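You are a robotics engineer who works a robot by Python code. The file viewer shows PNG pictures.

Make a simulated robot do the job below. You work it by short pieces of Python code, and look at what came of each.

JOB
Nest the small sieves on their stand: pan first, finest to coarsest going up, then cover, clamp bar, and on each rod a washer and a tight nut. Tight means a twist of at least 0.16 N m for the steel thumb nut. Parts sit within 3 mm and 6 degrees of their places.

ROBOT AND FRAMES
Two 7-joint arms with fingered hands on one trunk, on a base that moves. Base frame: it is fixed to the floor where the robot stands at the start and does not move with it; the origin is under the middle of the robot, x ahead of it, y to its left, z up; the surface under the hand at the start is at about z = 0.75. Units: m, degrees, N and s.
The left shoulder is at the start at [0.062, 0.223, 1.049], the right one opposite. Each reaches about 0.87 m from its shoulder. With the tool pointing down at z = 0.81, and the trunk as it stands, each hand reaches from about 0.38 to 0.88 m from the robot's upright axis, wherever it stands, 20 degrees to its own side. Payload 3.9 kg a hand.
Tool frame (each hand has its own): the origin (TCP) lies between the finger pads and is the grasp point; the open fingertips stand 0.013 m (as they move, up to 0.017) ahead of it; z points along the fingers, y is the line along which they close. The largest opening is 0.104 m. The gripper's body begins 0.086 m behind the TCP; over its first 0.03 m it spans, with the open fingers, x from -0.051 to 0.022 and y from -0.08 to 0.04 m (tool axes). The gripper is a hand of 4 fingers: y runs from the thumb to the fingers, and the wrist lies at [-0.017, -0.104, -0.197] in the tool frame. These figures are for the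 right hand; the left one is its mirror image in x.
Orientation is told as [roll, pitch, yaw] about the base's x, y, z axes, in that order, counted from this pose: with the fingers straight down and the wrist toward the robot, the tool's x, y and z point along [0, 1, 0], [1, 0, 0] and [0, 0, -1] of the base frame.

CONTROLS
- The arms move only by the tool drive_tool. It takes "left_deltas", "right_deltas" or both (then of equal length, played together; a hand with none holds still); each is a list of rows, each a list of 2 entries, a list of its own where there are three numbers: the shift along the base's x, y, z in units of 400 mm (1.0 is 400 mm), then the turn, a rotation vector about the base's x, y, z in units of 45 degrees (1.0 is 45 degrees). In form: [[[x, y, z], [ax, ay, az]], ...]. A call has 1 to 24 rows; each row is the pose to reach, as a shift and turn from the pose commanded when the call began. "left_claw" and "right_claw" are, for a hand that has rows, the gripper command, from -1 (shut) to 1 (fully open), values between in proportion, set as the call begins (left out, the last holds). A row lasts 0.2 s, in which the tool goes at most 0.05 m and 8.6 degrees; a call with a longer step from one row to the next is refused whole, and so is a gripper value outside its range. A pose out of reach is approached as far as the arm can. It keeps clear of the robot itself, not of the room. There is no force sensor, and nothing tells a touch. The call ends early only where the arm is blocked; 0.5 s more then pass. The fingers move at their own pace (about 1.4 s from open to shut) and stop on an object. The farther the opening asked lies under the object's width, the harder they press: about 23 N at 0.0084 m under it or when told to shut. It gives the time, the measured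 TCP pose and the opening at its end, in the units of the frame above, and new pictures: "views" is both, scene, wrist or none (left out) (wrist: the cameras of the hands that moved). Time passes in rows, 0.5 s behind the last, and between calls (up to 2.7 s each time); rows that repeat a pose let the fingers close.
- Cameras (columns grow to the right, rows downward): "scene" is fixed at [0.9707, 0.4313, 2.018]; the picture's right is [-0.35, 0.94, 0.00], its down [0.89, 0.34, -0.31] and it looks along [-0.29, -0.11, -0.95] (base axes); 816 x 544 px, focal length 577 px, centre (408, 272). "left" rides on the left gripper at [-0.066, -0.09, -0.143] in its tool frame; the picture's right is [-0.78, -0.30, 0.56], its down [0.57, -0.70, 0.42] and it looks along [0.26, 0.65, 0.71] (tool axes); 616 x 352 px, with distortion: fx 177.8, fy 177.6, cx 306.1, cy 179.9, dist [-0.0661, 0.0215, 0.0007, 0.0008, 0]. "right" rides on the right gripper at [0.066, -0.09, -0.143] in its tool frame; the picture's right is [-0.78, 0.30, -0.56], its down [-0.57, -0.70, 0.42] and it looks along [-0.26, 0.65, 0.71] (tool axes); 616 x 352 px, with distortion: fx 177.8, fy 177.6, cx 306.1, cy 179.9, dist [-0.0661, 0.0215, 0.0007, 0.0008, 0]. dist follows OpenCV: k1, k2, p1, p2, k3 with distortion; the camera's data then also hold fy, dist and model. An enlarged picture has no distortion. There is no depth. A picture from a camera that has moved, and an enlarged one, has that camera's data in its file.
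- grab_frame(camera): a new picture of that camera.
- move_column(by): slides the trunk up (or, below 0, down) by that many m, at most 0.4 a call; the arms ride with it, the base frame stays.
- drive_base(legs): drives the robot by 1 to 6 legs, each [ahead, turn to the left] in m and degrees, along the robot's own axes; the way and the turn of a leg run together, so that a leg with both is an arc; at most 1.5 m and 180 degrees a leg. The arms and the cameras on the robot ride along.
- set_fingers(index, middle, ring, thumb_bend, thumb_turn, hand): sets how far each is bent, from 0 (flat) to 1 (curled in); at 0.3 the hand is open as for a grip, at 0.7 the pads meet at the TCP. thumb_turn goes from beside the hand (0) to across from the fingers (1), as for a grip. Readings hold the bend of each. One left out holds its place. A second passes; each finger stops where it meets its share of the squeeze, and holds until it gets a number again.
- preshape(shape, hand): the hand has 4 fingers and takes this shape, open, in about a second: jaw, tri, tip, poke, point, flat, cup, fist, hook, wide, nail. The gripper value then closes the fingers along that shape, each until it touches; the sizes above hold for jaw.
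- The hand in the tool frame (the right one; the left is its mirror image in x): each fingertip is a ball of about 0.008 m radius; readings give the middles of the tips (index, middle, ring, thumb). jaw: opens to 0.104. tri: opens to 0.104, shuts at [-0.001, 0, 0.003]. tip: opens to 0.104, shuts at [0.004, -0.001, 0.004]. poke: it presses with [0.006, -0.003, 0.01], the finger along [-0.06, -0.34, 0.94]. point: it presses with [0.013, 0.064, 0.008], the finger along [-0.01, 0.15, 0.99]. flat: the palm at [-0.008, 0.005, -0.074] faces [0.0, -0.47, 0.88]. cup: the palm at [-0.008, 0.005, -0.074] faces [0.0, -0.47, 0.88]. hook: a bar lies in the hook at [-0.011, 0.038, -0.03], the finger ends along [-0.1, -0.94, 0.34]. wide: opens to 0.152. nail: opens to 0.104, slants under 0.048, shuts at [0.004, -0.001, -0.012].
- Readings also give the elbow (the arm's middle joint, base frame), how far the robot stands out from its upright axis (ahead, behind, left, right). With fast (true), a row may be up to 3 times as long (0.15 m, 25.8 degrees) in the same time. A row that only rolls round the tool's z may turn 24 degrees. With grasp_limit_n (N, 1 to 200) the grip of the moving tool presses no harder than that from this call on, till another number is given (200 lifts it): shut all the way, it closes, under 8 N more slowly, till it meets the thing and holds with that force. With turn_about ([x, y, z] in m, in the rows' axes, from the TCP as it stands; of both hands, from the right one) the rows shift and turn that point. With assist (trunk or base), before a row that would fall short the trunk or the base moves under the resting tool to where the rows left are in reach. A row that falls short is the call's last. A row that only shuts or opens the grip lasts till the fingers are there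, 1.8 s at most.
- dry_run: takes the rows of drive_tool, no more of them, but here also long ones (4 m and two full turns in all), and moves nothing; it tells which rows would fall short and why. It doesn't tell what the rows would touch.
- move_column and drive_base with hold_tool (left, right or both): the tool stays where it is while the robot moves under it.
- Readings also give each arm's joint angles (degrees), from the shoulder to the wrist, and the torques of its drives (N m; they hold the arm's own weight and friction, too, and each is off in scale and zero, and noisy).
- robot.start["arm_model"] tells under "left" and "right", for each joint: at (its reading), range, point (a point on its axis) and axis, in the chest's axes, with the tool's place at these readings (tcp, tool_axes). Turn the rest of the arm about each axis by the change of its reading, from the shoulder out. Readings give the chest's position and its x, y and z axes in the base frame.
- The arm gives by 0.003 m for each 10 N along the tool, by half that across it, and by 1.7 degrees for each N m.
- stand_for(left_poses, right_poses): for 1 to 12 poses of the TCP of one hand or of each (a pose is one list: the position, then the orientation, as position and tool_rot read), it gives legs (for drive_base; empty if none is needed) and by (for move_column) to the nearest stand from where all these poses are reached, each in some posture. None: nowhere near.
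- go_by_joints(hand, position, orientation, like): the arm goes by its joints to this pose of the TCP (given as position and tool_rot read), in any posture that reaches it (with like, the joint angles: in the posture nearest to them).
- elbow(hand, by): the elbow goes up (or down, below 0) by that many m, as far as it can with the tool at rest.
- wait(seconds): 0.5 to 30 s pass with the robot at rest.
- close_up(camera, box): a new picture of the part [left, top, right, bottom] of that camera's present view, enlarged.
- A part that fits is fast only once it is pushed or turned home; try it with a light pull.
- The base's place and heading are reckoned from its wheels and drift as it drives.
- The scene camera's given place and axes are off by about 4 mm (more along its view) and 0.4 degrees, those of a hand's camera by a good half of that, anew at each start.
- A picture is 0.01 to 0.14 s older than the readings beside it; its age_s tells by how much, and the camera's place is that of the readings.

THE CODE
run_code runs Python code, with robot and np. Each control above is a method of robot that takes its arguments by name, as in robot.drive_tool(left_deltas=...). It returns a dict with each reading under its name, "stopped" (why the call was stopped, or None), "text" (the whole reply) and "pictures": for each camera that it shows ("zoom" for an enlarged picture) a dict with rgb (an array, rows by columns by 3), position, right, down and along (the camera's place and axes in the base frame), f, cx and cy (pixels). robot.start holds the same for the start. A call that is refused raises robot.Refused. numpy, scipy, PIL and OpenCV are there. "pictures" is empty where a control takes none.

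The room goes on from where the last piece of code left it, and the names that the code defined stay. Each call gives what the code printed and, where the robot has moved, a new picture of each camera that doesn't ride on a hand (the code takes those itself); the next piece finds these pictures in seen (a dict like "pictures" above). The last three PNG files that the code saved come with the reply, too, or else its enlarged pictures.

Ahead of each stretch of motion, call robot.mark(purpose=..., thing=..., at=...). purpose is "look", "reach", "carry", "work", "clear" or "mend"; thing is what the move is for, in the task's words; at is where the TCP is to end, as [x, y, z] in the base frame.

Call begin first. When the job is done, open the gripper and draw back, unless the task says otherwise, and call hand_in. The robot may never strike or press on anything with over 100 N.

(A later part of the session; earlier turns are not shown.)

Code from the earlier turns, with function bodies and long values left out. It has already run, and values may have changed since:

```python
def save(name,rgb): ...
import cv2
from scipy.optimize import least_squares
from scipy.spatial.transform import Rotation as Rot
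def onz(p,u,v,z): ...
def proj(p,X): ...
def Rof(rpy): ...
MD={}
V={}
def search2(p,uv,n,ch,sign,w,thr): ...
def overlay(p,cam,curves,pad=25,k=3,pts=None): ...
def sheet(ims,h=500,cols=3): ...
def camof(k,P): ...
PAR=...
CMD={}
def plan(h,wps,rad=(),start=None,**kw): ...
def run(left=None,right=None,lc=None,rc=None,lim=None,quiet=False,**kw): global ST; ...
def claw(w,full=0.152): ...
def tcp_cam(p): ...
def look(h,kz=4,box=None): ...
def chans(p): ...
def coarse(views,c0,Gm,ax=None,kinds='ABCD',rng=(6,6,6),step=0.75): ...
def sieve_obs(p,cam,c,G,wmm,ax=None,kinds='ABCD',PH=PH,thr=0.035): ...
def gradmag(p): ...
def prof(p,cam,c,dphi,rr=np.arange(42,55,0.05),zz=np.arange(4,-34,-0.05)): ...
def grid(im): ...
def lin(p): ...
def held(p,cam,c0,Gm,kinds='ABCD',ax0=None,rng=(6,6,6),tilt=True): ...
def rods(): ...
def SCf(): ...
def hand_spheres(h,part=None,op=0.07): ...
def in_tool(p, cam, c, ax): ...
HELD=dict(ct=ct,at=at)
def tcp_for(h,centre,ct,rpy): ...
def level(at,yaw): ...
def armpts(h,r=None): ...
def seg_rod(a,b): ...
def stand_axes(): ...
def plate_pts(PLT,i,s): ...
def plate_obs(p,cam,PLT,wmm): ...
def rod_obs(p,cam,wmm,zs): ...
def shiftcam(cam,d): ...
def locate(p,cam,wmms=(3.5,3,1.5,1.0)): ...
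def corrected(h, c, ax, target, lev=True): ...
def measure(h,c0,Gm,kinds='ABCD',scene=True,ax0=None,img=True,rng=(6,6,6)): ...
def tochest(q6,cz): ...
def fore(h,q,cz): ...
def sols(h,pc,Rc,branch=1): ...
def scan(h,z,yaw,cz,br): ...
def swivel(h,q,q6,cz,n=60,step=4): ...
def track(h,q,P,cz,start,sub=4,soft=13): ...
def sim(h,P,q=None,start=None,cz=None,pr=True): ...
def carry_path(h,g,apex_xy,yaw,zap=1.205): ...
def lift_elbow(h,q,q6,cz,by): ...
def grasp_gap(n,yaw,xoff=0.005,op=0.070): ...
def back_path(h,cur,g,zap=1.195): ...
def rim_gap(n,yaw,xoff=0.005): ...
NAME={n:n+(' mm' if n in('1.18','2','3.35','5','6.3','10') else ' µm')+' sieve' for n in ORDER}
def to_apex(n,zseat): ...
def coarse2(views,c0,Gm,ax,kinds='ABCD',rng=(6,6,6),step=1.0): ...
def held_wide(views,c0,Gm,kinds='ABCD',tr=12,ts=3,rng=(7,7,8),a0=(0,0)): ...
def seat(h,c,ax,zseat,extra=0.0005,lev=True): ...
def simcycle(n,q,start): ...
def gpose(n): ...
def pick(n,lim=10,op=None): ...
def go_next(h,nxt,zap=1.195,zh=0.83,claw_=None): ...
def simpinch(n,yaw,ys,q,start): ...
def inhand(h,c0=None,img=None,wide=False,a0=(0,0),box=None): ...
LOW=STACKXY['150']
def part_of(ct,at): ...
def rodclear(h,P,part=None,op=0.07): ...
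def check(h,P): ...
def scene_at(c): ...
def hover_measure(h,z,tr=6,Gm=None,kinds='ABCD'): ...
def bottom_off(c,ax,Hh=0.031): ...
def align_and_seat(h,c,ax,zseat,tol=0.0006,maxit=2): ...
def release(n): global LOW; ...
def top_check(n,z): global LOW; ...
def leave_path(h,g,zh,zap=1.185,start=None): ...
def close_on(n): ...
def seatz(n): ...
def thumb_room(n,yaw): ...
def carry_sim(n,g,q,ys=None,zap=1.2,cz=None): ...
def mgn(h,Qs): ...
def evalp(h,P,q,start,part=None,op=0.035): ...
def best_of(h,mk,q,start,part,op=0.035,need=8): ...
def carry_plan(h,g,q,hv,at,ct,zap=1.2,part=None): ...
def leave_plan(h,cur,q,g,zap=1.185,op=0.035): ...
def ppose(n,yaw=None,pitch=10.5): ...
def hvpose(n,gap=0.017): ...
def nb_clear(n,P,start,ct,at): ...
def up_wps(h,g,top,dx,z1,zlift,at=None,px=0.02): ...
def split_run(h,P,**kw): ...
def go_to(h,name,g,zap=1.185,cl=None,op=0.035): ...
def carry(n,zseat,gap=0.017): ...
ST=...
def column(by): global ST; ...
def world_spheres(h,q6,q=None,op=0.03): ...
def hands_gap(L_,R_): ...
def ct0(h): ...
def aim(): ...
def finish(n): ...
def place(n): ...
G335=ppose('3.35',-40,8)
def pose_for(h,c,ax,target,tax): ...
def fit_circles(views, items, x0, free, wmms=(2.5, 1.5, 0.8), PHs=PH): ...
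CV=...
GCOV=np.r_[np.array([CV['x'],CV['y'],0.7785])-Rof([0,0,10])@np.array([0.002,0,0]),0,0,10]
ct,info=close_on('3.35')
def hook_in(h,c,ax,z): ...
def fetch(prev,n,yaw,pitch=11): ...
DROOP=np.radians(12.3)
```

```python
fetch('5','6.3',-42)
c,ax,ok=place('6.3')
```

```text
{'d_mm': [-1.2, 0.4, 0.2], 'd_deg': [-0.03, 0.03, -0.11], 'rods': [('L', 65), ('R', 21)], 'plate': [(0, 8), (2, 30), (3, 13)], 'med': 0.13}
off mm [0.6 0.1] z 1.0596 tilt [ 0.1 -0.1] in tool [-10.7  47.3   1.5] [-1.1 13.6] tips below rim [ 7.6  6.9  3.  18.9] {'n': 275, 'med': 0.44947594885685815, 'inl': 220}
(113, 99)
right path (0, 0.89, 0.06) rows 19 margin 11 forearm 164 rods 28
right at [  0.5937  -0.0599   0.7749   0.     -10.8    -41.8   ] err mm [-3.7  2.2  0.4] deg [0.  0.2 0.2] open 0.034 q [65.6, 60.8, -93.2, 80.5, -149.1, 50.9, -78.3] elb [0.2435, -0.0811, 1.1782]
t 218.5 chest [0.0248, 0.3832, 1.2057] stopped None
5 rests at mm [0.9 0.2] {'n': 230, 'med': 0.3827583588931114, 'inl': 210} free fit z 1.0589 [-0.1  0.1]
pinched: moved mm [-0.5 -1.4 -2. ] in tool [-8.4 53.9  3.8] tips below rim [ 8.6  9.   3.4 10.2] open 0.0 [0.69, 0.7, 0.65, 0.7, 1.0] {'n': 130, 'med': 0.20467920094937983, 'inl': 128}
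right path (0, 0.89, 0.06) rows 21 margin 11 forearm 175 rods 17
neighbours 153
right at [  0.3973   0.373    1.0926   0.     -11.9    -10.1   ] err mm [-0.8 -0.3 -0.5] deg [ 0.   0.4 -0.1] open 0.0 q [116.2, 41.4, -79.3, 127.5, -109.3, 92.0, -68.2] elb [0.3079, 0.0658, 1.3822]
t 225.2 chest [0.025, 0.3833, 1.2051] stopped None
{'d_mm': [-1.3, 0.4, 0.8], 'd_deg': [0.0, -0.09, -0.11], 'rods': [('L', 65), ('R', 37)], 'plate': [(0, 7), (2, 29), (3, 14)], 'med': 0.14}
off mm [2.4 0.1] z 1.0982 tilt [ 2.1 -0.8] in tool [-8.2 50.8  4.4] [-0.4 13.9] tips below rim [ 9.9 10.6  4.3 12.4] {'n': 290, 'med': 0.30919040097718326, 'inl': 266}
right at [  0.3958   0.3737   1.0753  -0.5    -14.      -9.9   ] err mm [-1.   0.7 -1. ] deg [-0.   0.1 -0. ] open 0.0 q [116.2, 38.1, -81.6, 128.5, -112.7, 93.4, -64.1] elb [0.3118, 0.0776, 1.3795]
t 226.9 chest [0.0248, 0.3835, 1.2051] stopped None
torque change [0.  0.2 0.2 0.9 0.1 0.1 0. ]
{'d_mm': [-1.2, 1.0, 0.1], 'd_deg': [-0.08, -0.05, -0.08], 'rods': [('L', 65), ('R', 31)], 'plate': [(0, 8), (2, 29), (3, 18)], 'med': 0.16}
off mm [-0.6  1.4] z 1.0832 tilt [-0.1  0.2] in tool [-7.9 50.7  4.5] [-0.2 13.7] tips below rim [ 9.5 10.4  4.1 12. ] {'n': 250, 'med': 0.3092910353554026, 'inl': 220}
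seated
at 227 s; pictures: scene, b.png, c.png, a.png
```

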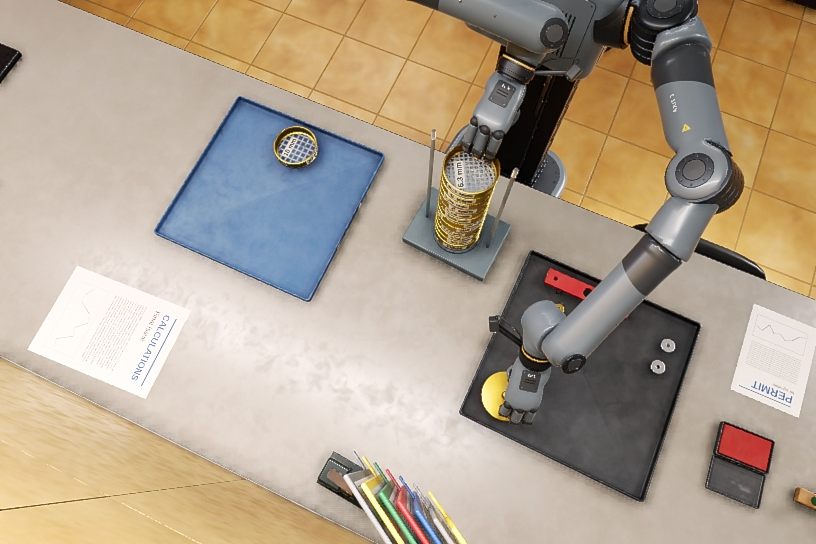

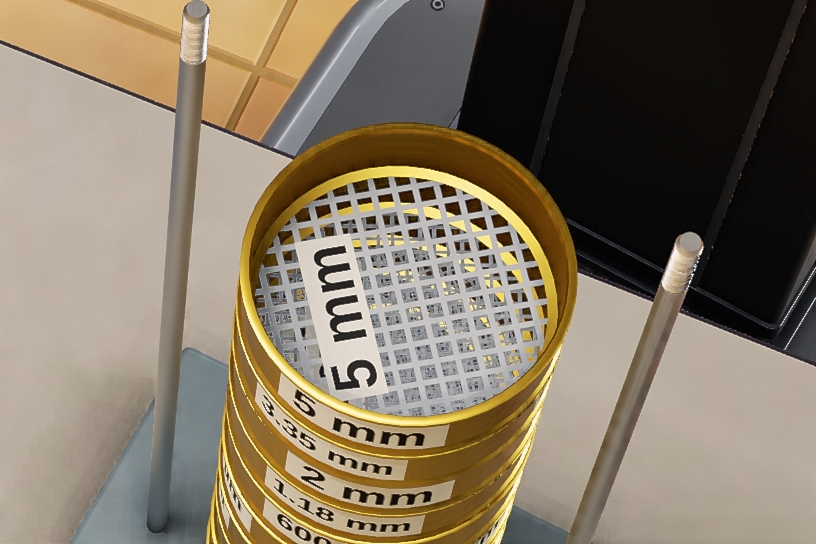

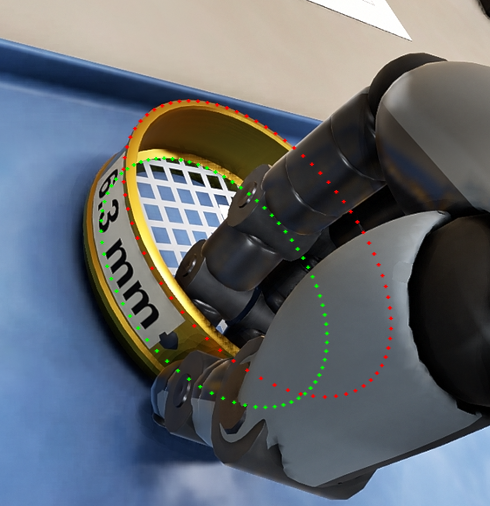

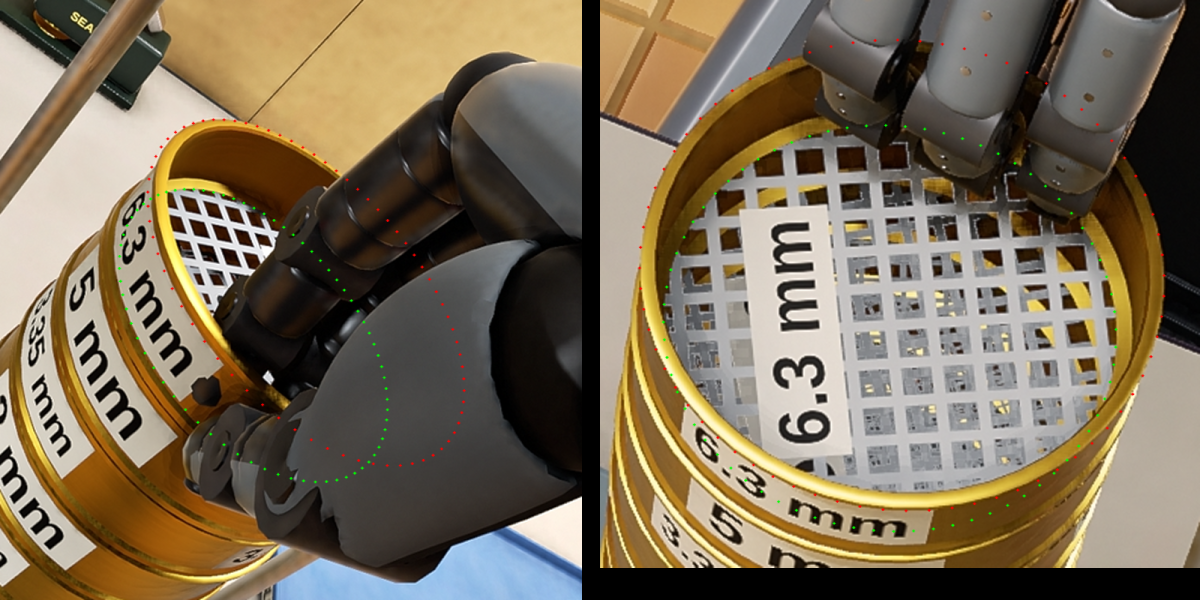

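```python
fetch('6.3','10',-62,8)
c,ax,ok=place('10')
```

```text
{'d_mm': [-1.7, 1.1, -0.2], 'd_deg': [-0.1, -0.15, -0.07], 'rods': [('L', 65), ('R', 23)], 'plate': [(0, 8), (2, 29), (3, 16)], 'med': 0.16}
off mm [-0.8  1.2] z 1.0833 tilt [-0.   0.1] in tool [-8.2 50.4  4.3] [-0.2 13.9] tips below rim [ 5.9  6.1  1.9 18.1] {'n': 277, 'med': 0.3180761026878906, 'inl': 236}
(25, 99)
right path (0.09, 0.9, 0.08) rows 19 margin 8 forearm 125 rods 26
right at [  0.3531  -0.0381   0.7732   0.      -8.     -62.1   ] err mm [-2.9  0.3 -1.5] deg [ 0.   0.  -0.1] open 0.0361 q [65.5, 80.4, -107.4, 123.0, -155.8, 77.0, -44.0] elb [0.1626, -0.1261, 1.2157]
t 232.9 chest [0.0242, 0.384, 1.201] stopped None
6.3 rests at mm [-0.4  1.3] {'n': 233, 'med': 0.31851890685193585, 'inl': 222} free fit z 1.0827 [-0.1  0.2]
pinched: moved mm [-4.3  1.  -2.4] in tool [-6.1 48.9 -0.6] tips below rim [10.5 11.3  7.  12.6] open 0.0042 [0.7, 0.71, 0.65, 0.65, 1.0] {'n': 134, 'med': 0.2271151056284853, 'inl': 133}
right path (0.13, 0.9, 0.1) rows 22 margin 10 forearm 116 rods 17
neighbours 9000
right at [  0.3969   0.371    1.1162  -0.2    -12.3    -10.    ] err mm [-0.3 -0.6 -1. ] deg [-0.2  0.   0. ] open 0.0012 q [118.6, 43.9, -77.0, 126.9, -105.6, 92.5, -71.1] elb [0.2941, 0.0556, 1.3908]
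t 239.7 chest [0.0251, 0.3844, 1.1984] stopped None
{'d_mm': [-1.4, 0.3, -0.3], 'd_deg': [-0.02, -0.09, -0.01], 'rods': [('L', 65), ('R', 39)], 'plate': [(0, 7), (2, 27), (3, 17)], 'med': 0.12}
off mm [-1.8 -1.7] z 1.1223 tilt [ 3.  -2.4] in tool [-8.5 48.4  3.9] [-2.  15.3] tips below rim [11.  10.8  5.8 14.2] {'n': 278, 'med': 0.5100485120630183, 'inl': 239}
right at [  0.4005   0.3736   1.0981  -1.9    -15.3     -9.4   ] err mm [ 0.7  0.4 -0.9] deg [-0.  -0.   0.1] open 0.0013 q [119.0, 40.0, -79.8, 127.2, -109.6, 93.8, -68.1] elb [0.3037, 0.0752, 1.3883]
t 241.3 chest [0.0249, 0.3846, 1.1984] stopped None
torque change [-0.4 -0.7 -1.4  1.2  0.   0.   0.1]
{'d_mm': [-0.9, 1.2, 0.3], 'd_deg': [-0.02, 0.03, -0.09], 'rods': [('L', 65), ('R', 36)], 'plate': [(0, 8), (2, 28), (3, 14)], 'med': 0.14}
off mm [0.4 1.4] z 1.1076 tilt [0. 0.] in tool [-8.2 48.1  2.9] [-1.7 15. ] tips below rim [11.6 11.4  6.7 14.7] {'n': 250, 'med': 0.3448021538518662, 'inl': 207}
seated
at 241 s; pictures: scene, b.png, c.png, a.png
```

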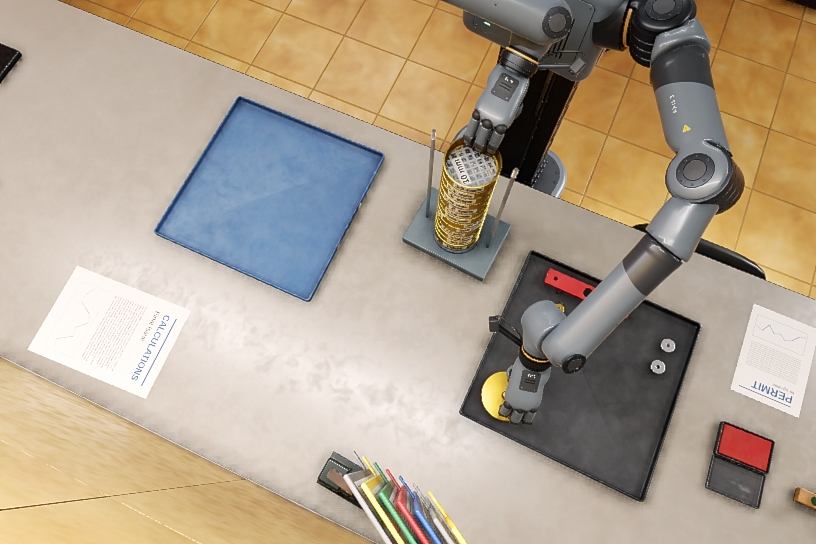

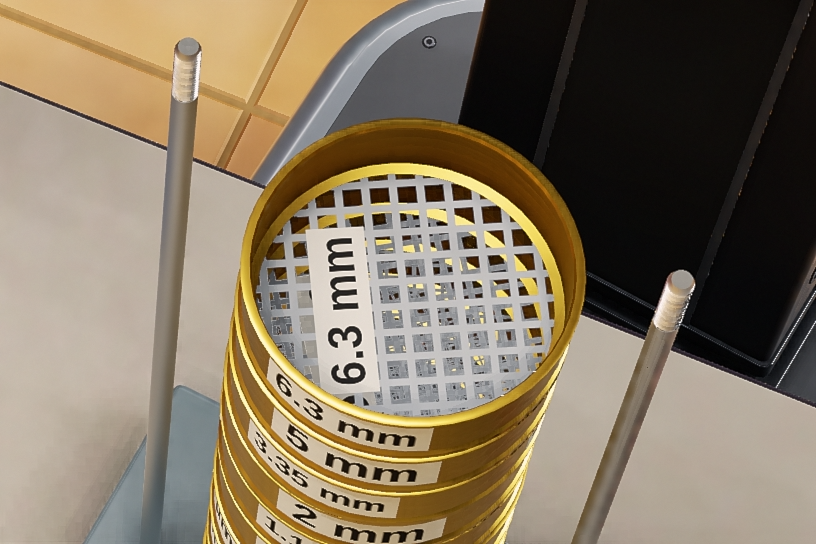

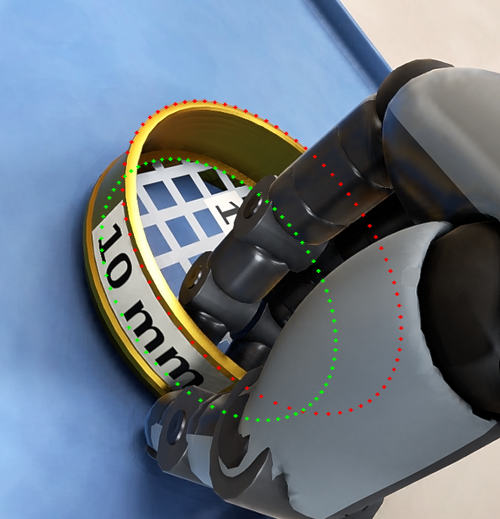

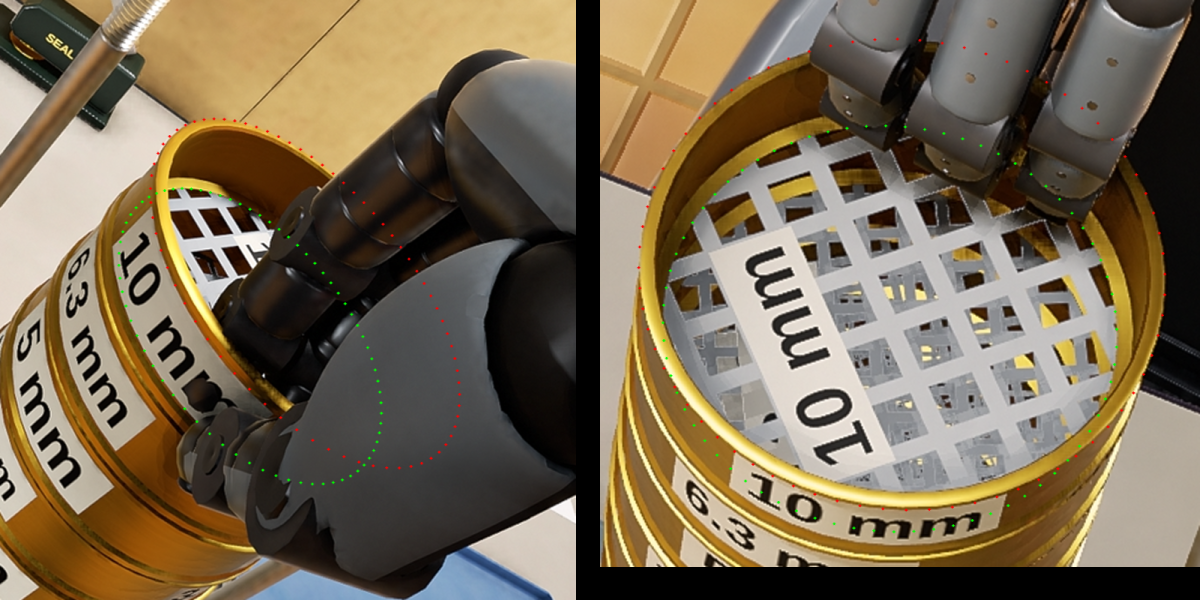

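```python
p=robot.grab_frame(camera='scene')['pictures']['scene'];save('a.png',p['rgb'])
```

```text
at 241 s; pictures: a.png
```

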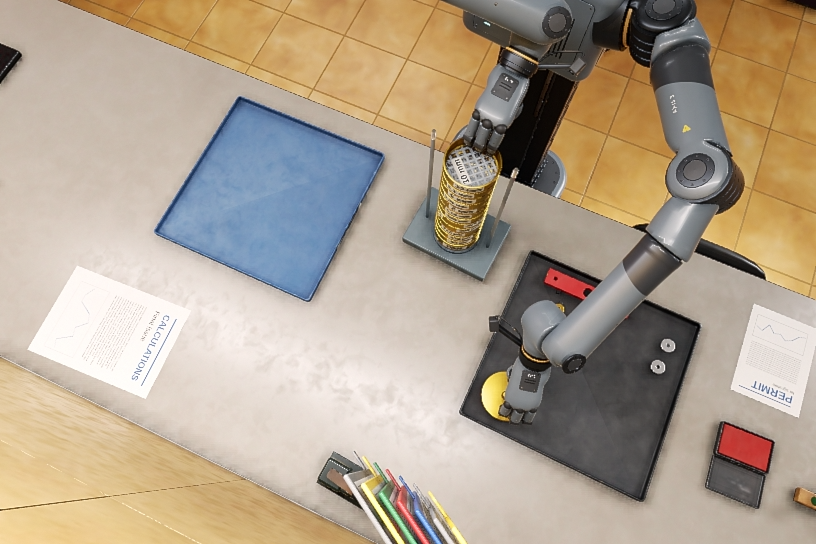

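```python
print(MD['left']['rng'],MD['right']['rng'])
pl=robot.grab_frame(camera='left')['pictures']['left'];save('a.png',cv2.resize(pl['rgb'],None,fx=2,fy=2,interpolation=cv2.INTER_CUBIC))
pr=robot.grab_frame(camera='right')['pictures']['right'];save('b.png',cv2.resize(pr['rgb'],None,fx=2,fy=2,interpolation=cv2.INTER_CUBIC))
```

```text
[[ -66.  170.]
 [ -23.  147.]
 [-147.  147.]
 [   2.  144.]
 [-164.  164.]
 [-115.  115.]
 [-172.  172.]] [[ -66.  170.]
 [ -23.  147.]
 [-147.  147.]
 [   2.  144.]
 [-164.  164.]
 [-115.  115.]
 [-172.  172.]]
at 241 s; pictures: a.png, b.png
```

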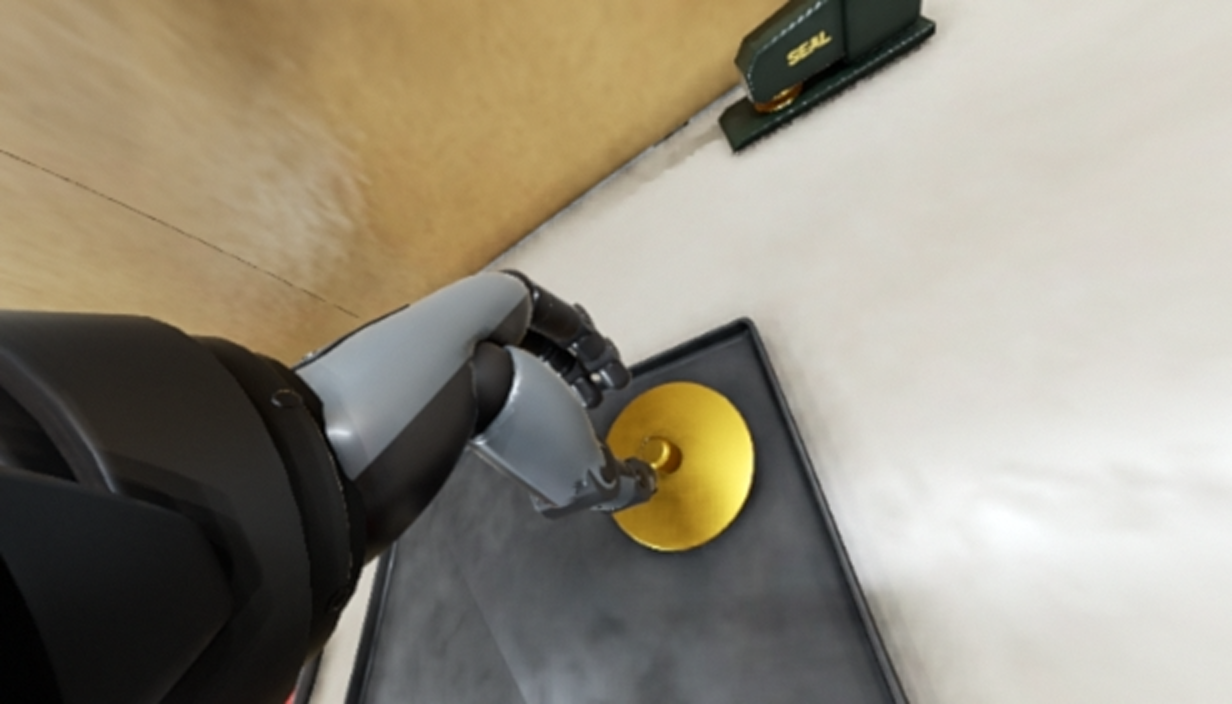

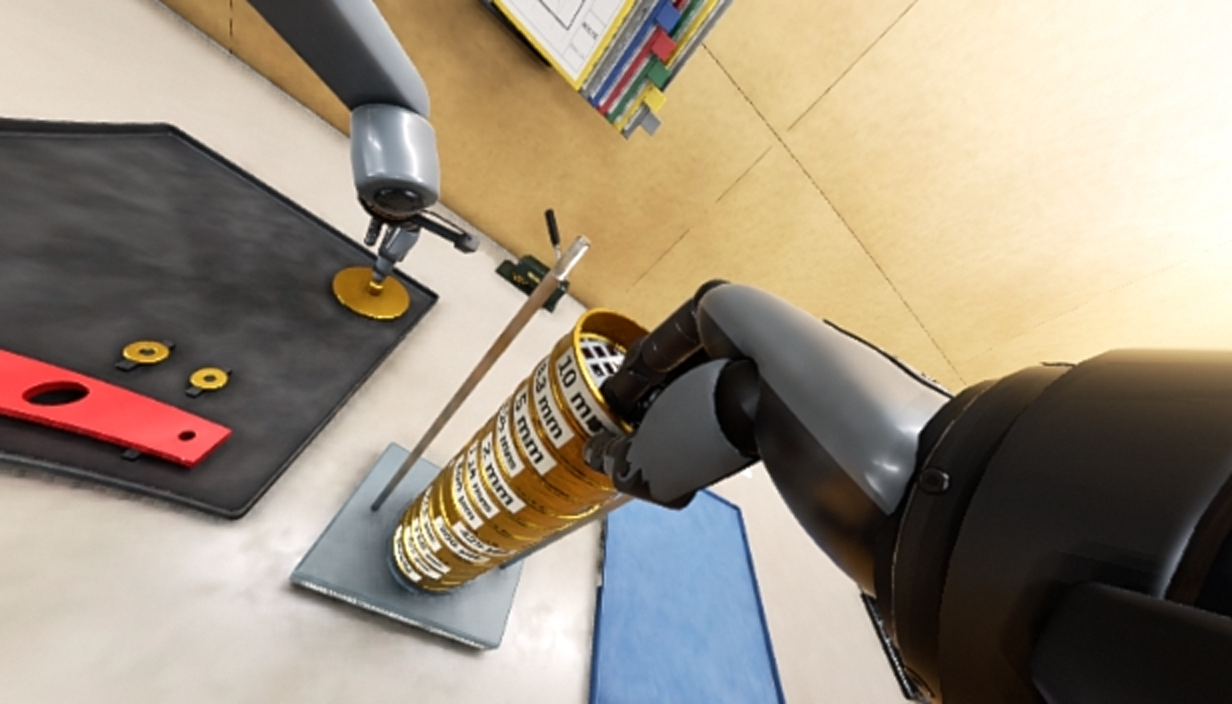

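```python
pR,cR=look('right',5,[0,100,330,335]);cRL,info=locate(pR,cR);print(info)
V['R4']=pR;CR4=cRL
def crop(p,cam,c,r,k=None,sz=600):
    d=(np.array(c)-cam['position'])@cam['along'];u=proj(cam,c)[0];rr=r*cam['f']/d
    M=np.array([[sz/2/rr,0,sz/2-u[0]*sz/2/rr],[0,sz/2/rr,sz/2-u[1]*sz/2/rr]])
    return cv2.warpAffine(p['rgb'],M,(sz,sz),flags=cv2.INTER_CUBIC)
save('a.png',sheet([crop(pR,cRL,[0.535,0.655,0.76],0.07),crop(pR,cRL,[0.474,0.63,0.77],0.09),crop(pR,cRL,[*rods()[0],1.13],0.035),crop(pR,cRL,[0.758,0.578,0.77],0.09)],600,2))
ps,cs=scene_at([0.55,0.86,0.76]);save('b.png',ps['rgb']);PSN=(ps,cs)
```

```text
{'d_mm': [-1.0, 1.1, 0.5], 'd_deg': [-0.01, 0.03, -0.06], 'rods': [('L', 65), ('R', 33)], 'plate': [(0, 8), (2, 29), (3, 16)], 'med': 0.13}
at 241 s; pictures: a.png, b.png
```

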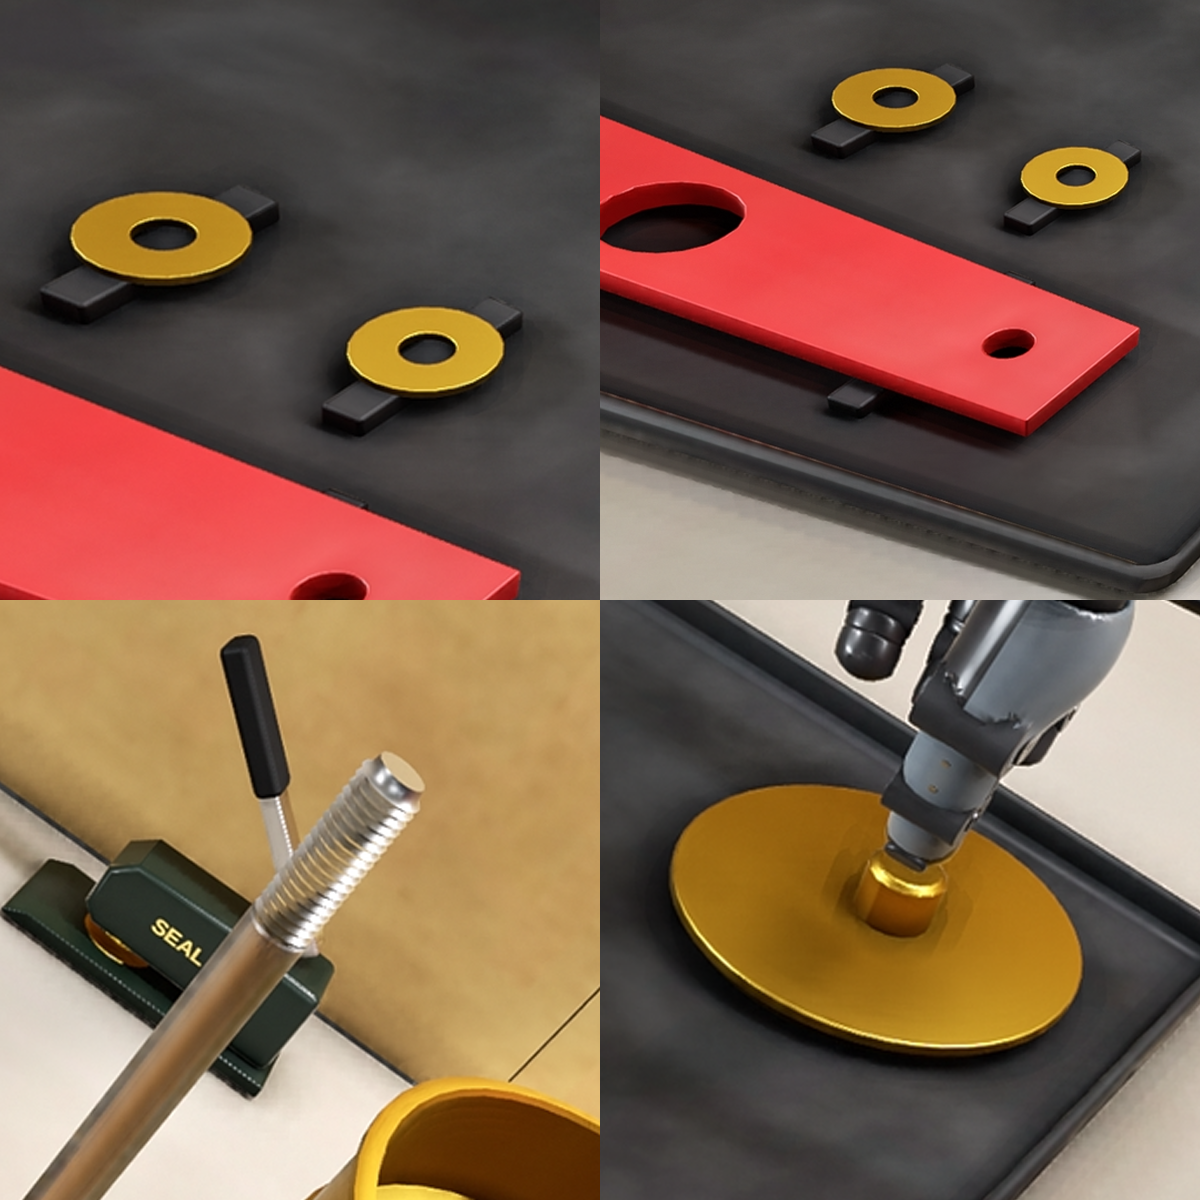

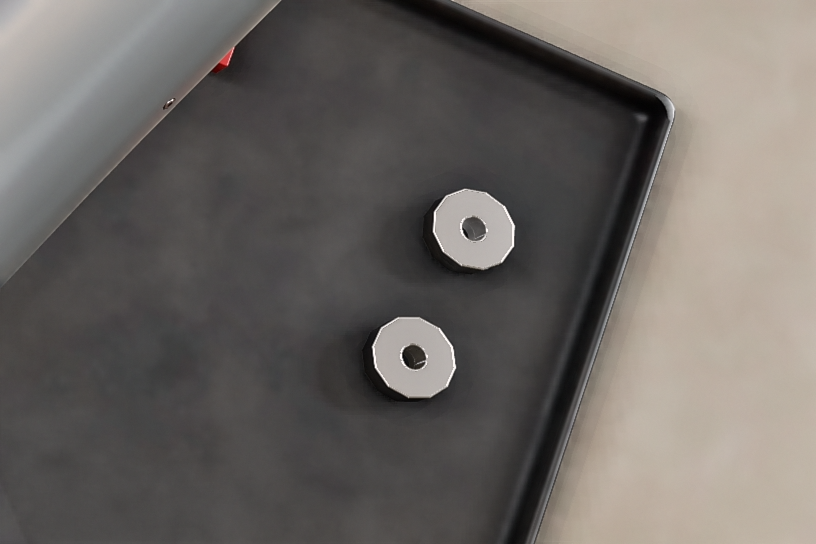

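```python
print({k:(v['rgb'].shape,v.get('frame'),round(v['f'])) for k,v in V.items()})
ims=[]
for k in V:
    try: cam=camof(k,PAR) if k!='R4' else CR4
    except Exception as e: print(k,e);continue
    c=np.array([0.5,0.68,0.765]);u=proj(cam,c)[0];H_,W_=V[k]['rgb'].shape[:2]
    if (c-cam['position'])@cam['along']>0.05 and 0<u[0]<W_ and 0<u[1]<H_: ims.append(crop(V[k],cam,c,0.12,sz=500));print(k,np.round(cam['position'],3))
save('a.png',sheet(ims,500,3))
```

```text
{'S0': ((2199, 2949, 3), 0, 2884), 'L0': ((1112, 1910, 3), 0, 533), 'R0': ((1113, 1129, 3), 0, 533), 'L1': ((1112, 1910, 3), 1, 533), 'R1': ((1112, 1910, 3), 1, 533), 'S1': ((549, 815, 3), 0, 2884), 'L2': ((1110, 1144, 3), 1, 533), 'R2': ((798, 1144, 3), 1, 533), 'L3': ((1111, 1208, 3), 1, 533), 'R3': ((1113, 1212, 3), 1, 533), 'L4': ((1483, 1672, 3), 1, 711), 'R4': ((1240, 1719, 3), 1, 889)}
S0 [0.955 0.43  2.018]
L0 [0.268 0.311 1.142]
L1 [0.364 0.639 1.344]
L2 [0.364 0.639 1.243]
L4 [0.347 0.287 1.357]
R4 [0.289 0.467 1.212]
at 241 s; pictures: a.png
```

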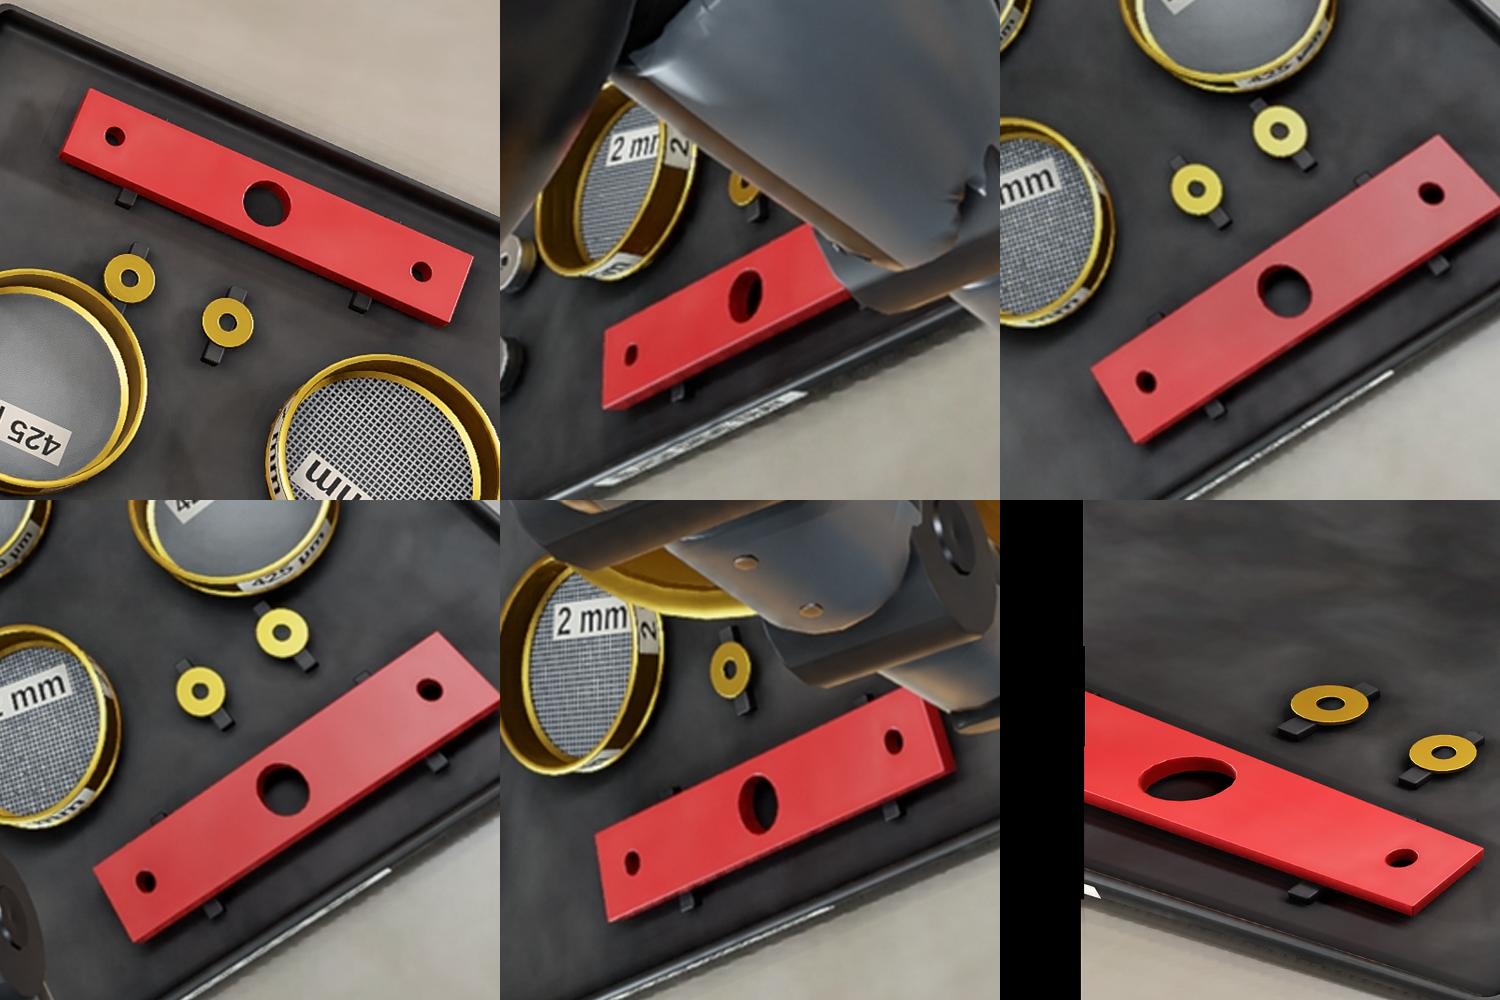

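```python
def redch(p):
    if 'red' not in p:
        f=cv2.GaussianBlur(p['rgb'].astype(np.float32),(0,0),0.7)
        p['red']=np.clip((f[...,0]-f[...,1]-0.55*np.clip(f[...,1]-f[...,2],0,None))/200,0,0.35)
    return p
def frame_of(Q,pre=''):
    g=lambda k,d=0:Q.get(pre+k,d)
    R=Rot.from_rotvec([-g('b'),g('a'),0]).as_matrix()@Rot.from_rotvec([0,0,g('w')]).as_matrix()
    return np.array([g('x'),g('y'),g('z')]),R
def bar_model(Q,cam,ref=None):
    # local x across, y along; origin in the middle of the top face. returns list of (pts, outward dirs, tangents, channel, sign)
    c,R=frame_of(Q);c0,R0=frame_of(ref or Q);L,W,T=Q['L']/2,Q['W']/2,Q['T'];e=R0.T@(cam['position']-c0);o=[]
    for s in(1,-1):
        y=np.linspace(-L+0.003,L-0.003,50);z=-T if s*e[0]>W else 0
        o.append((np.c_[np.full(50,s*W),y,np.full(50,z)],np.tile([s,0,0],(50,1)),'red',-1))
        x=np.linspace(-W+0.003,W-0.003,16);z=-T if s*e[1]>L else 0
        o.append((np.c_[x,np.full(16,s*L),np.full(16,z)],np.tile([0,s,0],(16,1)),'red',-1))
    for yc,r in((0,Q['rc']),(Q['S']/2,Q['rh']),(-Q['S']/2,Q['rh'])):
        v=e-[0,yc,0];a=np.arctan2(v[1],v[0]);off=(ref or Q)['T']*np.hypot(*v[:2])/abs(v[2]);r0=(ref or Q)['rc' if yc==0 else 'rh']
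        if off<1.6*r0:
            hw=np.arccos(off/2/r0)*0.8;ph=np.linspace(-hw,hw,14)
            for aa,z in((a,0),(a+np.pi,-T)):
                d=np.c_[np.cos(aa+ph),np.sin(aa+ph),0*ph];o.append((d*r+[0,yc,z],-d,'red',-1))
    return [(c+P@R.T,N@R.T,np.cross(N,[0,0,1.])@R.T,ch,sg) for P,N,ch,sg in o]
def ring_model(ch,sg=-1,top_only=False):
    def m(Q,cam,ref=None):
        c,R=frame_of(Q);rf=ref or Q;c0,R0=frame_of(rf);v=R0.T@(cam['position']-c0);a=np.arctan2(v[1],v[0]);T=Q['T'];o=[]
        ph=np.linspace(-1.45,1.45,30)
        for aa,z in((a+np.pi,0),(a,0 if top_only else -T)):
            d=np.c_[np.cos(aa+ph),np.sin(aa+ph),0*ph];o.append((d*Q['R']+[0,0,z],d,ch,sg))
        if Q.get('r',0)>0:
            off=0 if top_only else rf['T']*np.hypot(*v[:2])/abs(v[2])
            hw=np.arccos(min(off/2/rf['r'],0.8))*0.85;ph=np.linspace(-hw,hw,14)
            for aa,z in((a,0),(a+np.pi,0 if top_only else -T)):
                d=np.c_[np.cos(aa+ph),np.sin(aa+ph),0*ph];o.append((d*Q['r']+[0,0,z],-d,ch,sg))
        return [(c+P@R.T,N@R.T,np.cross(N,[0,0,1.])@R.T,ch_,s_) for P,N,ch_,s_ in o]
    return m
def fit_model(views,model,x0,free,wmms=(3,1.5,0.8),thr=0.012,prior=None,mask=None):
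    Q=dict(x0)
    for w in wmms:
        OB=[];ref=dict(Q)
        for vi,(p,cam) in enumerate(views):
            for j,(P,N,Tg,ch,sg) in enumerate(model(Q,cam)):
                d=(P.mean(0)-cam['position'])@cam['along']
                if d<0.04: continue
                uv=proj(cam,P);tg=proj(cam,P+Tg*1e-4)-uv;n=np.c_[tg[:,1],-tg[:,0]];n/=np.linalg.norm(n,axis=1)[:,None]
                n*=np.sign(((proj(cam,P+N*1e-4)-uv)*n).sum(1))[:,None]
                t,n,ok=search2(p,uv,n,ch,sg,max(2,w*cam['f']/d/1000),thr)
                if mask is not None: ok=ok&mask(vi,P)
                if ok.sum()>2: OB.append((vi,j,ok,t[ok],n[ok]))
        def f(x):
            R=dict(Q);R.update(zip(free,x));M=[model(R,cam,ref) for p,cam in views]
            o=[((proj(views[vi][1],M[vi][j][0][ok])-t)*n).sum(1) for vi,j,ok,t,n in OB]
            if prior: o.append(np.array([(R[k]-x0[k])/s for k,s in prior.items()]))
            return np.concatenate(o)
        s=least_squares(f,[Q[k] for k in free],loss='cauchy',f_scale=max(0.7,0.6*w),x_scale=[0.03 if k in('a','b','w') else 0.001 for k in free]);Q.update(zip(free,map(float,s.x)))
    i=0;per={}
    for vi,j,ok,t,n in OB: per.setdefault(vi,[]).extend(np.abs(s.fun[i:i+len(t)]));i+=len(t)
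    return Q,{vi:(len(r),int((np.array(r)<1.2).sum()),round(float(np.median(r)),2)) for vi,r in per.items()}
def show(views,model,Q,pad=25,sz=600,cols=2):
    return sheet([overlay(p,cam,[m[0] for m in model(Q,cam)],pad=pad,k=None) for p,cam in views],sz,cols)
def pq(Q,info=None): print({k:(round(float(np.degrees(v)),2) if k in('a','b','w') else round(float(v),4)) for k,v in Q.items()},info or '')
vs=[(redch(chans(V[k])),camof(k,PAR)) for k in('S0','L1','L2')]+[(redch(V['R4']),CR4)]
B0=dict(x=0.4768,y=0.6803,z=0.771,a=0,b=0,w=np.radians(-4.9),L=0.19,W=0.036,T=0.008,S=0.156,rc=0.0115,rh=0.005)
BAR,info=fit_model(vs,bar_model,B0,('x','y','z','w','L','W','T','S','rc','rh'),wmms=(6,4,2,1,0.8));pq(BAR,info)
save('a.png',show(vs,bar_model,BAR))
WM=ring_model('yel');WS=[]
for c in((0.5332,0.6303),(0.5374,0.6801)):
    Q,info=fit_model(vs,WM,dict(x=c[0],y=c[1],z=0.762,R=0.012,r=0.0043,T=0.002),('x','y','z','R','r','T'),wmms=(3,2,1,0.8));pq(Q,info);WS.append(Q)
save('b.png',np.vstack([show(vs,WM,Q,sz=350,cols=4) for Q in WS]))
```

```text
{'x': 0.477, 'y': 0.6802, 'z': 0.7681, 'a': 0.0, 'b': 0.0, 'w': -4.67, 'L': 0.199, 'W': 0.0397, 'T': 0.0042, 'S': 0.1565, 'rc': 0.0096, 'rh': 0.0028} {0: (216, 202, 0.39), 1: (216, 215, 0.26), 2: (216, 214, 0.24), 3: (140, 110, 0.75)}
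{'x': 0.5332, 'y': 0.6301, 'z': 0.7619, 'R': 0.013, 'r': 0.0035, 'T': -0.0004} {0: (88, 87, 0.44), 1: (88, 77, 0.76), 2: (88, 85, 0.63), 3: (84, 68, 0.39)}
{'x': 0.5373, 'y': 0.68, 'z': 0.7621, 'R': 0.0128, 'r': 0.0036, 'T': 0.0001} {0: (88, 88, 0.28), 1: (88, 76, 0.76), 2: (88, 86, 0.68), 3: (85, 72, 0.56)}
at 241 s; pictures: a.png, b.png
```

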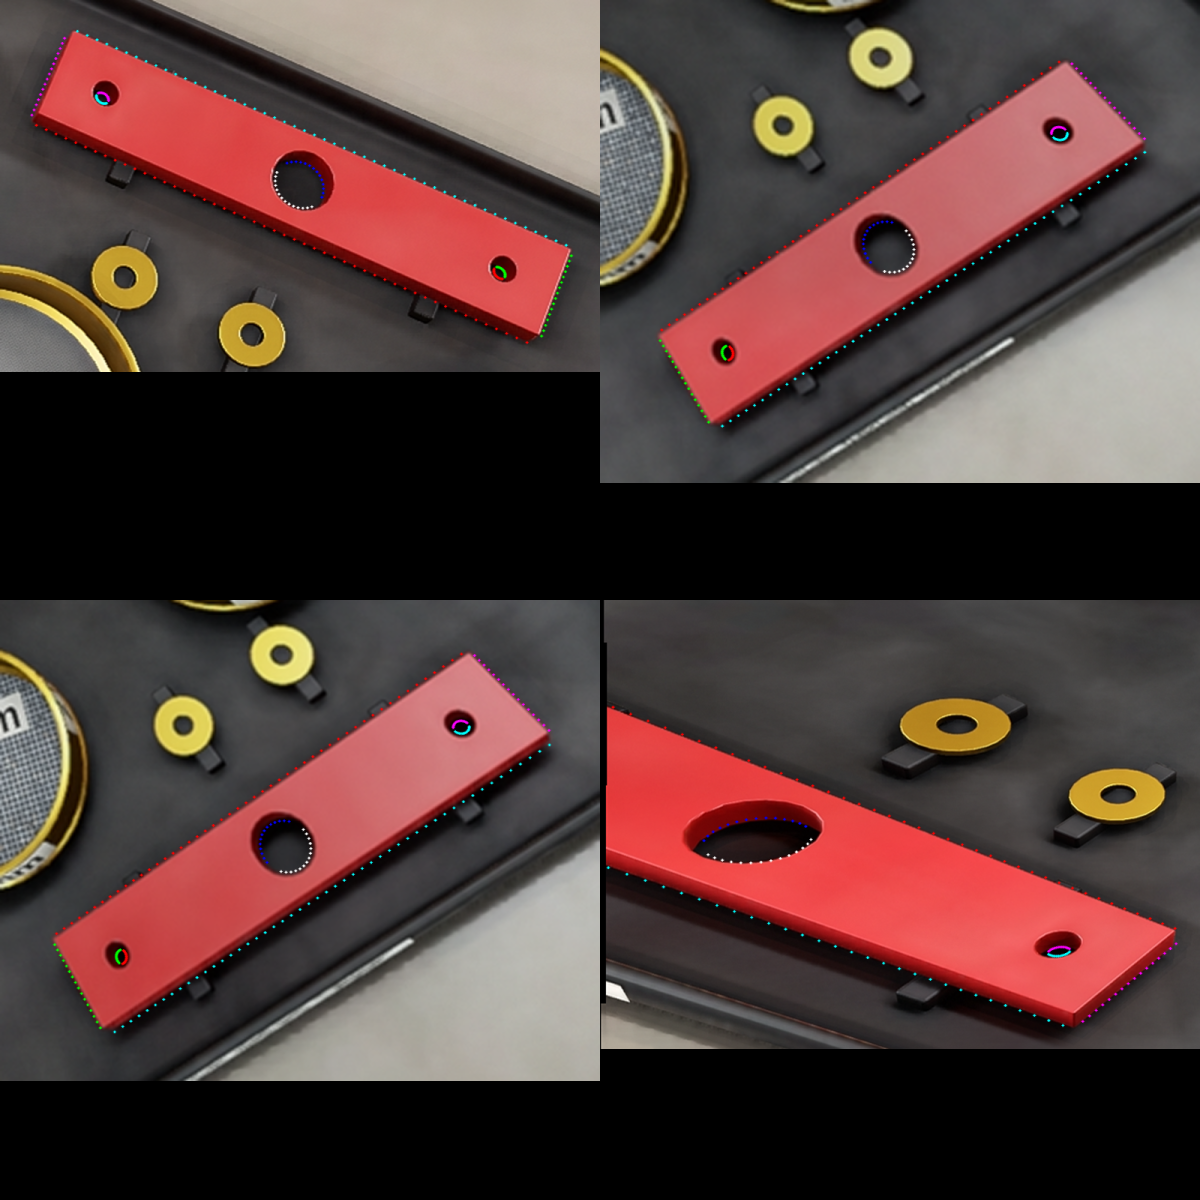

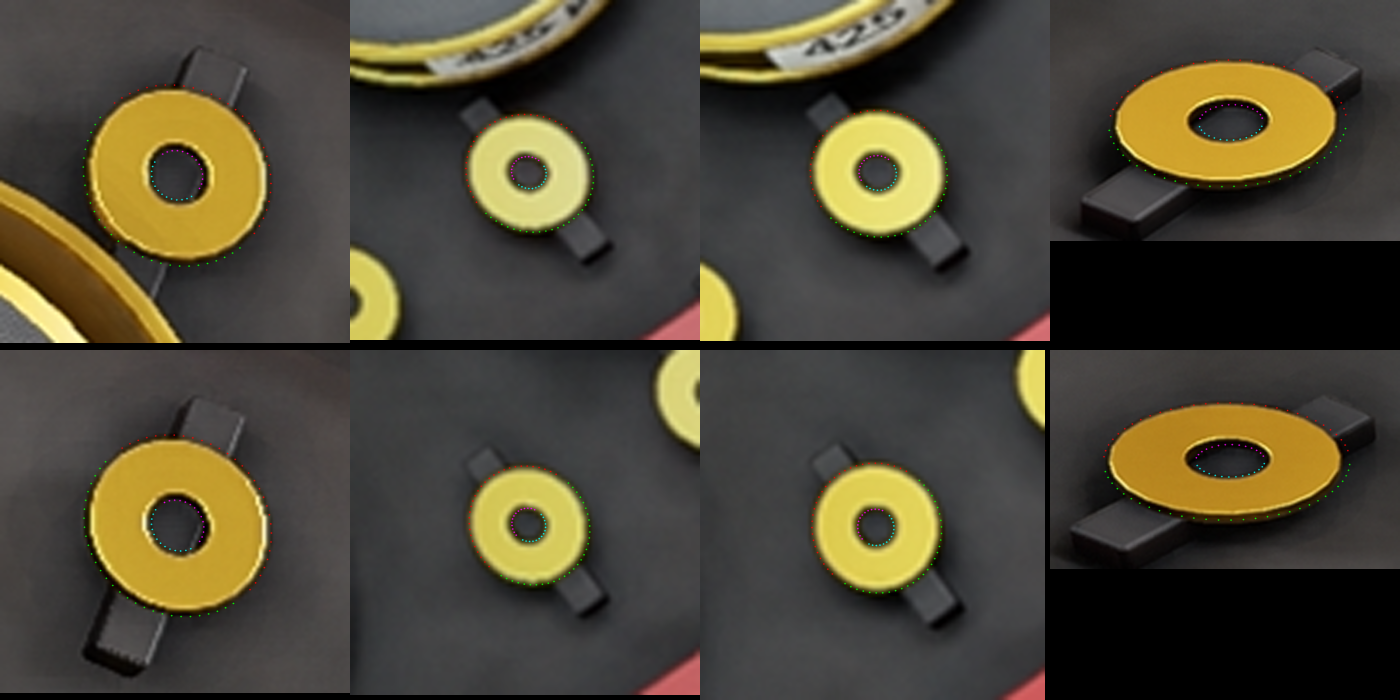

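```python
def redch(p):
    p['red']=cv2.GaussianBlur(p['rgb'][...,0].astype(np.float32),(0,0),0.7)/255
    p['grn']=cv2.GaussianBlur(p['rgb'][...,1].astype(np.float32),(0,0),0.7)/255
    return p
def bar_model_(ch='red',sg=-1):
  def m(Q,cam,ref=None):
    c,R=frame_of(Q);c0,R0=frame_of(ref or Q);L,W,T=Q['L']/2,Q['W']/2,Q['T'];e=R0.T@(cam['position']-c0);o=[]
    for s in(1,-1):
        y=np.linspace(-L+0.003,L-0.003,50);z=-T if s*e[0]>W else 0
        o.append((np.c_[np.full(50,s*W),y,np.full(50,z)],np.tile([s,0,0],(50,1)),ch,sg))
        x=np.linspace(-W+0.003,W-0.003,16);z=-T if s*e[1]>L else 0
        o.append((np.c_[x,np.full(16,s*L),np.full(16,z)],np.tile([0,s,0],(16,1)),ch,sg))
    for yc,r in((0,Q['rc']),(Q['S']/2,Q['rh']),(-Q['S']/2,Q['rh'])):
        ph=np.linspace(0,2*np.pi,32,endpoint=False);d=np.c_[np.cos(ph),np.sin(ph),0*ph];o.append((d*r+[0,yc,0],-d,'red',-1))
    return [(c+P@R.T,N@R.T,np.cross(N,[0,0,1.])@R.T,ch_,s_) for P,N,ch_,s_ in o]
  return m
bar_model=bar_model_()
vs=[(redch(chans(V[k])),camof(k,PAR)) for k in('S0','L1','L2')]+[(redch(V['R4']),CR4)]
BAR,info=fit_model(vs,bar_model,dict(BAR,z=0.770,T=0.008,rc=0.0115,rh=0.005,W=0.038),('x','y','z','w','L','W','T','S','rc','rh'),wmms=(3,2,1,0.8));pq(BAR,info)
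save('a.png',show(vs,bar_model,BAR))
WM=ring_model('red',top_only=True)
for i in range(2):
    WS[i],info=fit_model(vs,WM,dict(WS[i],R=0.012,r=0.0043,T=0.002),('x','y','z','R','r'),wmms=(2,1,0.8));pq(WS[i],info)
NM=ring_model('gry',top_only=True);NS=[]
vn=[(chans(PSN[0]),PSN[1])]+vs[1:3]+[(chans(V['L0']),camof('L0',PAR))]
for u in((474,229),(414,357)):
    c=onz(PSN[1],*u,0.764)
    Q,info=fit_model(vn[:1],NM,dict(x=c[0],y=c[1],z=0.764,R=0.016,r=0.005,T=0.012),('x','y','R','r'),wmms=(2,1,0.8));pq(Q,info);NS.append(Q)
save('b.png',np.vstack([show(vs,WM,Q,sz=350,cols=4) for Q in WS]))
ims=[]
for Q in NS:
    for p,cam in vn:
        try: ims.append(overlay(p,cam,[m[0] for m in NM(Q,cam)],pad=25,k=None))
        except Exception as e: ims.append(np.zeros((10,10,3),np.uint8))
save('c.png',sheet(ims,350,4))
```

```text
{'x': 0.4769, 'y': 0.6801, 'z': 0.7714, 'a': 0.0, 'b': 0.0, 'w': -4.73, 'L': 0.1961, 'W': 0.0359, 'T': 0.0116, 'S': 0.1561, 'rc': 0.0114, 'rh': 0.0048} {0: (228, 227, 0.11), 1: (228, 228, 0.26), 2: (228, 228, 0.14), 3: (148, 144, 0.17)}
{'x': 0.5331, 'y': 0.6302, 'z': 0.7625, 'R': 0.0121, 'r': 0.0043, 'T': 0.002} {0: (88, 86, 0.22), 1: (88, 88, 0.1), 2: (88, 88, 0.17), 3: (88, 88, 0.18)}
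{'x': 0.5372, 'y': 0.6801, 'z': 0.7625, 'R': 0.0121, 'r': 0.0043, 'T': 0.002} {0: (88, 88, 0.24), 1: (88, 88, 0.09), 2: (88, 88, 0.17), 3: (88, 88, 0.17)}
Traceback (most recent call last):
  File "code101", line 28, in <module>
    Q,info=fit_model(vn[:1],NM,dict(x=c[0],y=c[1],z=0.764,R=0.016,r=0.005,T=0.012),('x','y','R','r'),wmms=(2,1,0.8));pq(Q,info);NS.append(Q)
           ~~~~~~~~~^^^^^^^^^^^^^^^^^^^^^^^^^^^^^^^^^^^^^^^^^^^^^^^^^^^^^^^^^^^^^^^^^^^^^^^^^^^^^^^^^^^^^^^^^^^^^^^^
  File "code100", line 57, in fit_model
    s=least_squares(f,[Q[k] for k in free],loss='cauchy',f_scale=max(0.7,0.6*w),x_scale=[0.03 if k in('a','b','w') else 0.001 for k in free]);Q.update(zip(free,map(float,s.x)))
  File "code100", line 54, in f
    o=[((proj(views[vi][1],M[vi][j][0][ok])-t)*n).sum(1) for vi,j,ok,t,n in OB]
                           ~~~~~^^^
IndexError: list index out of range
at 241 s; pictures: a.png
```

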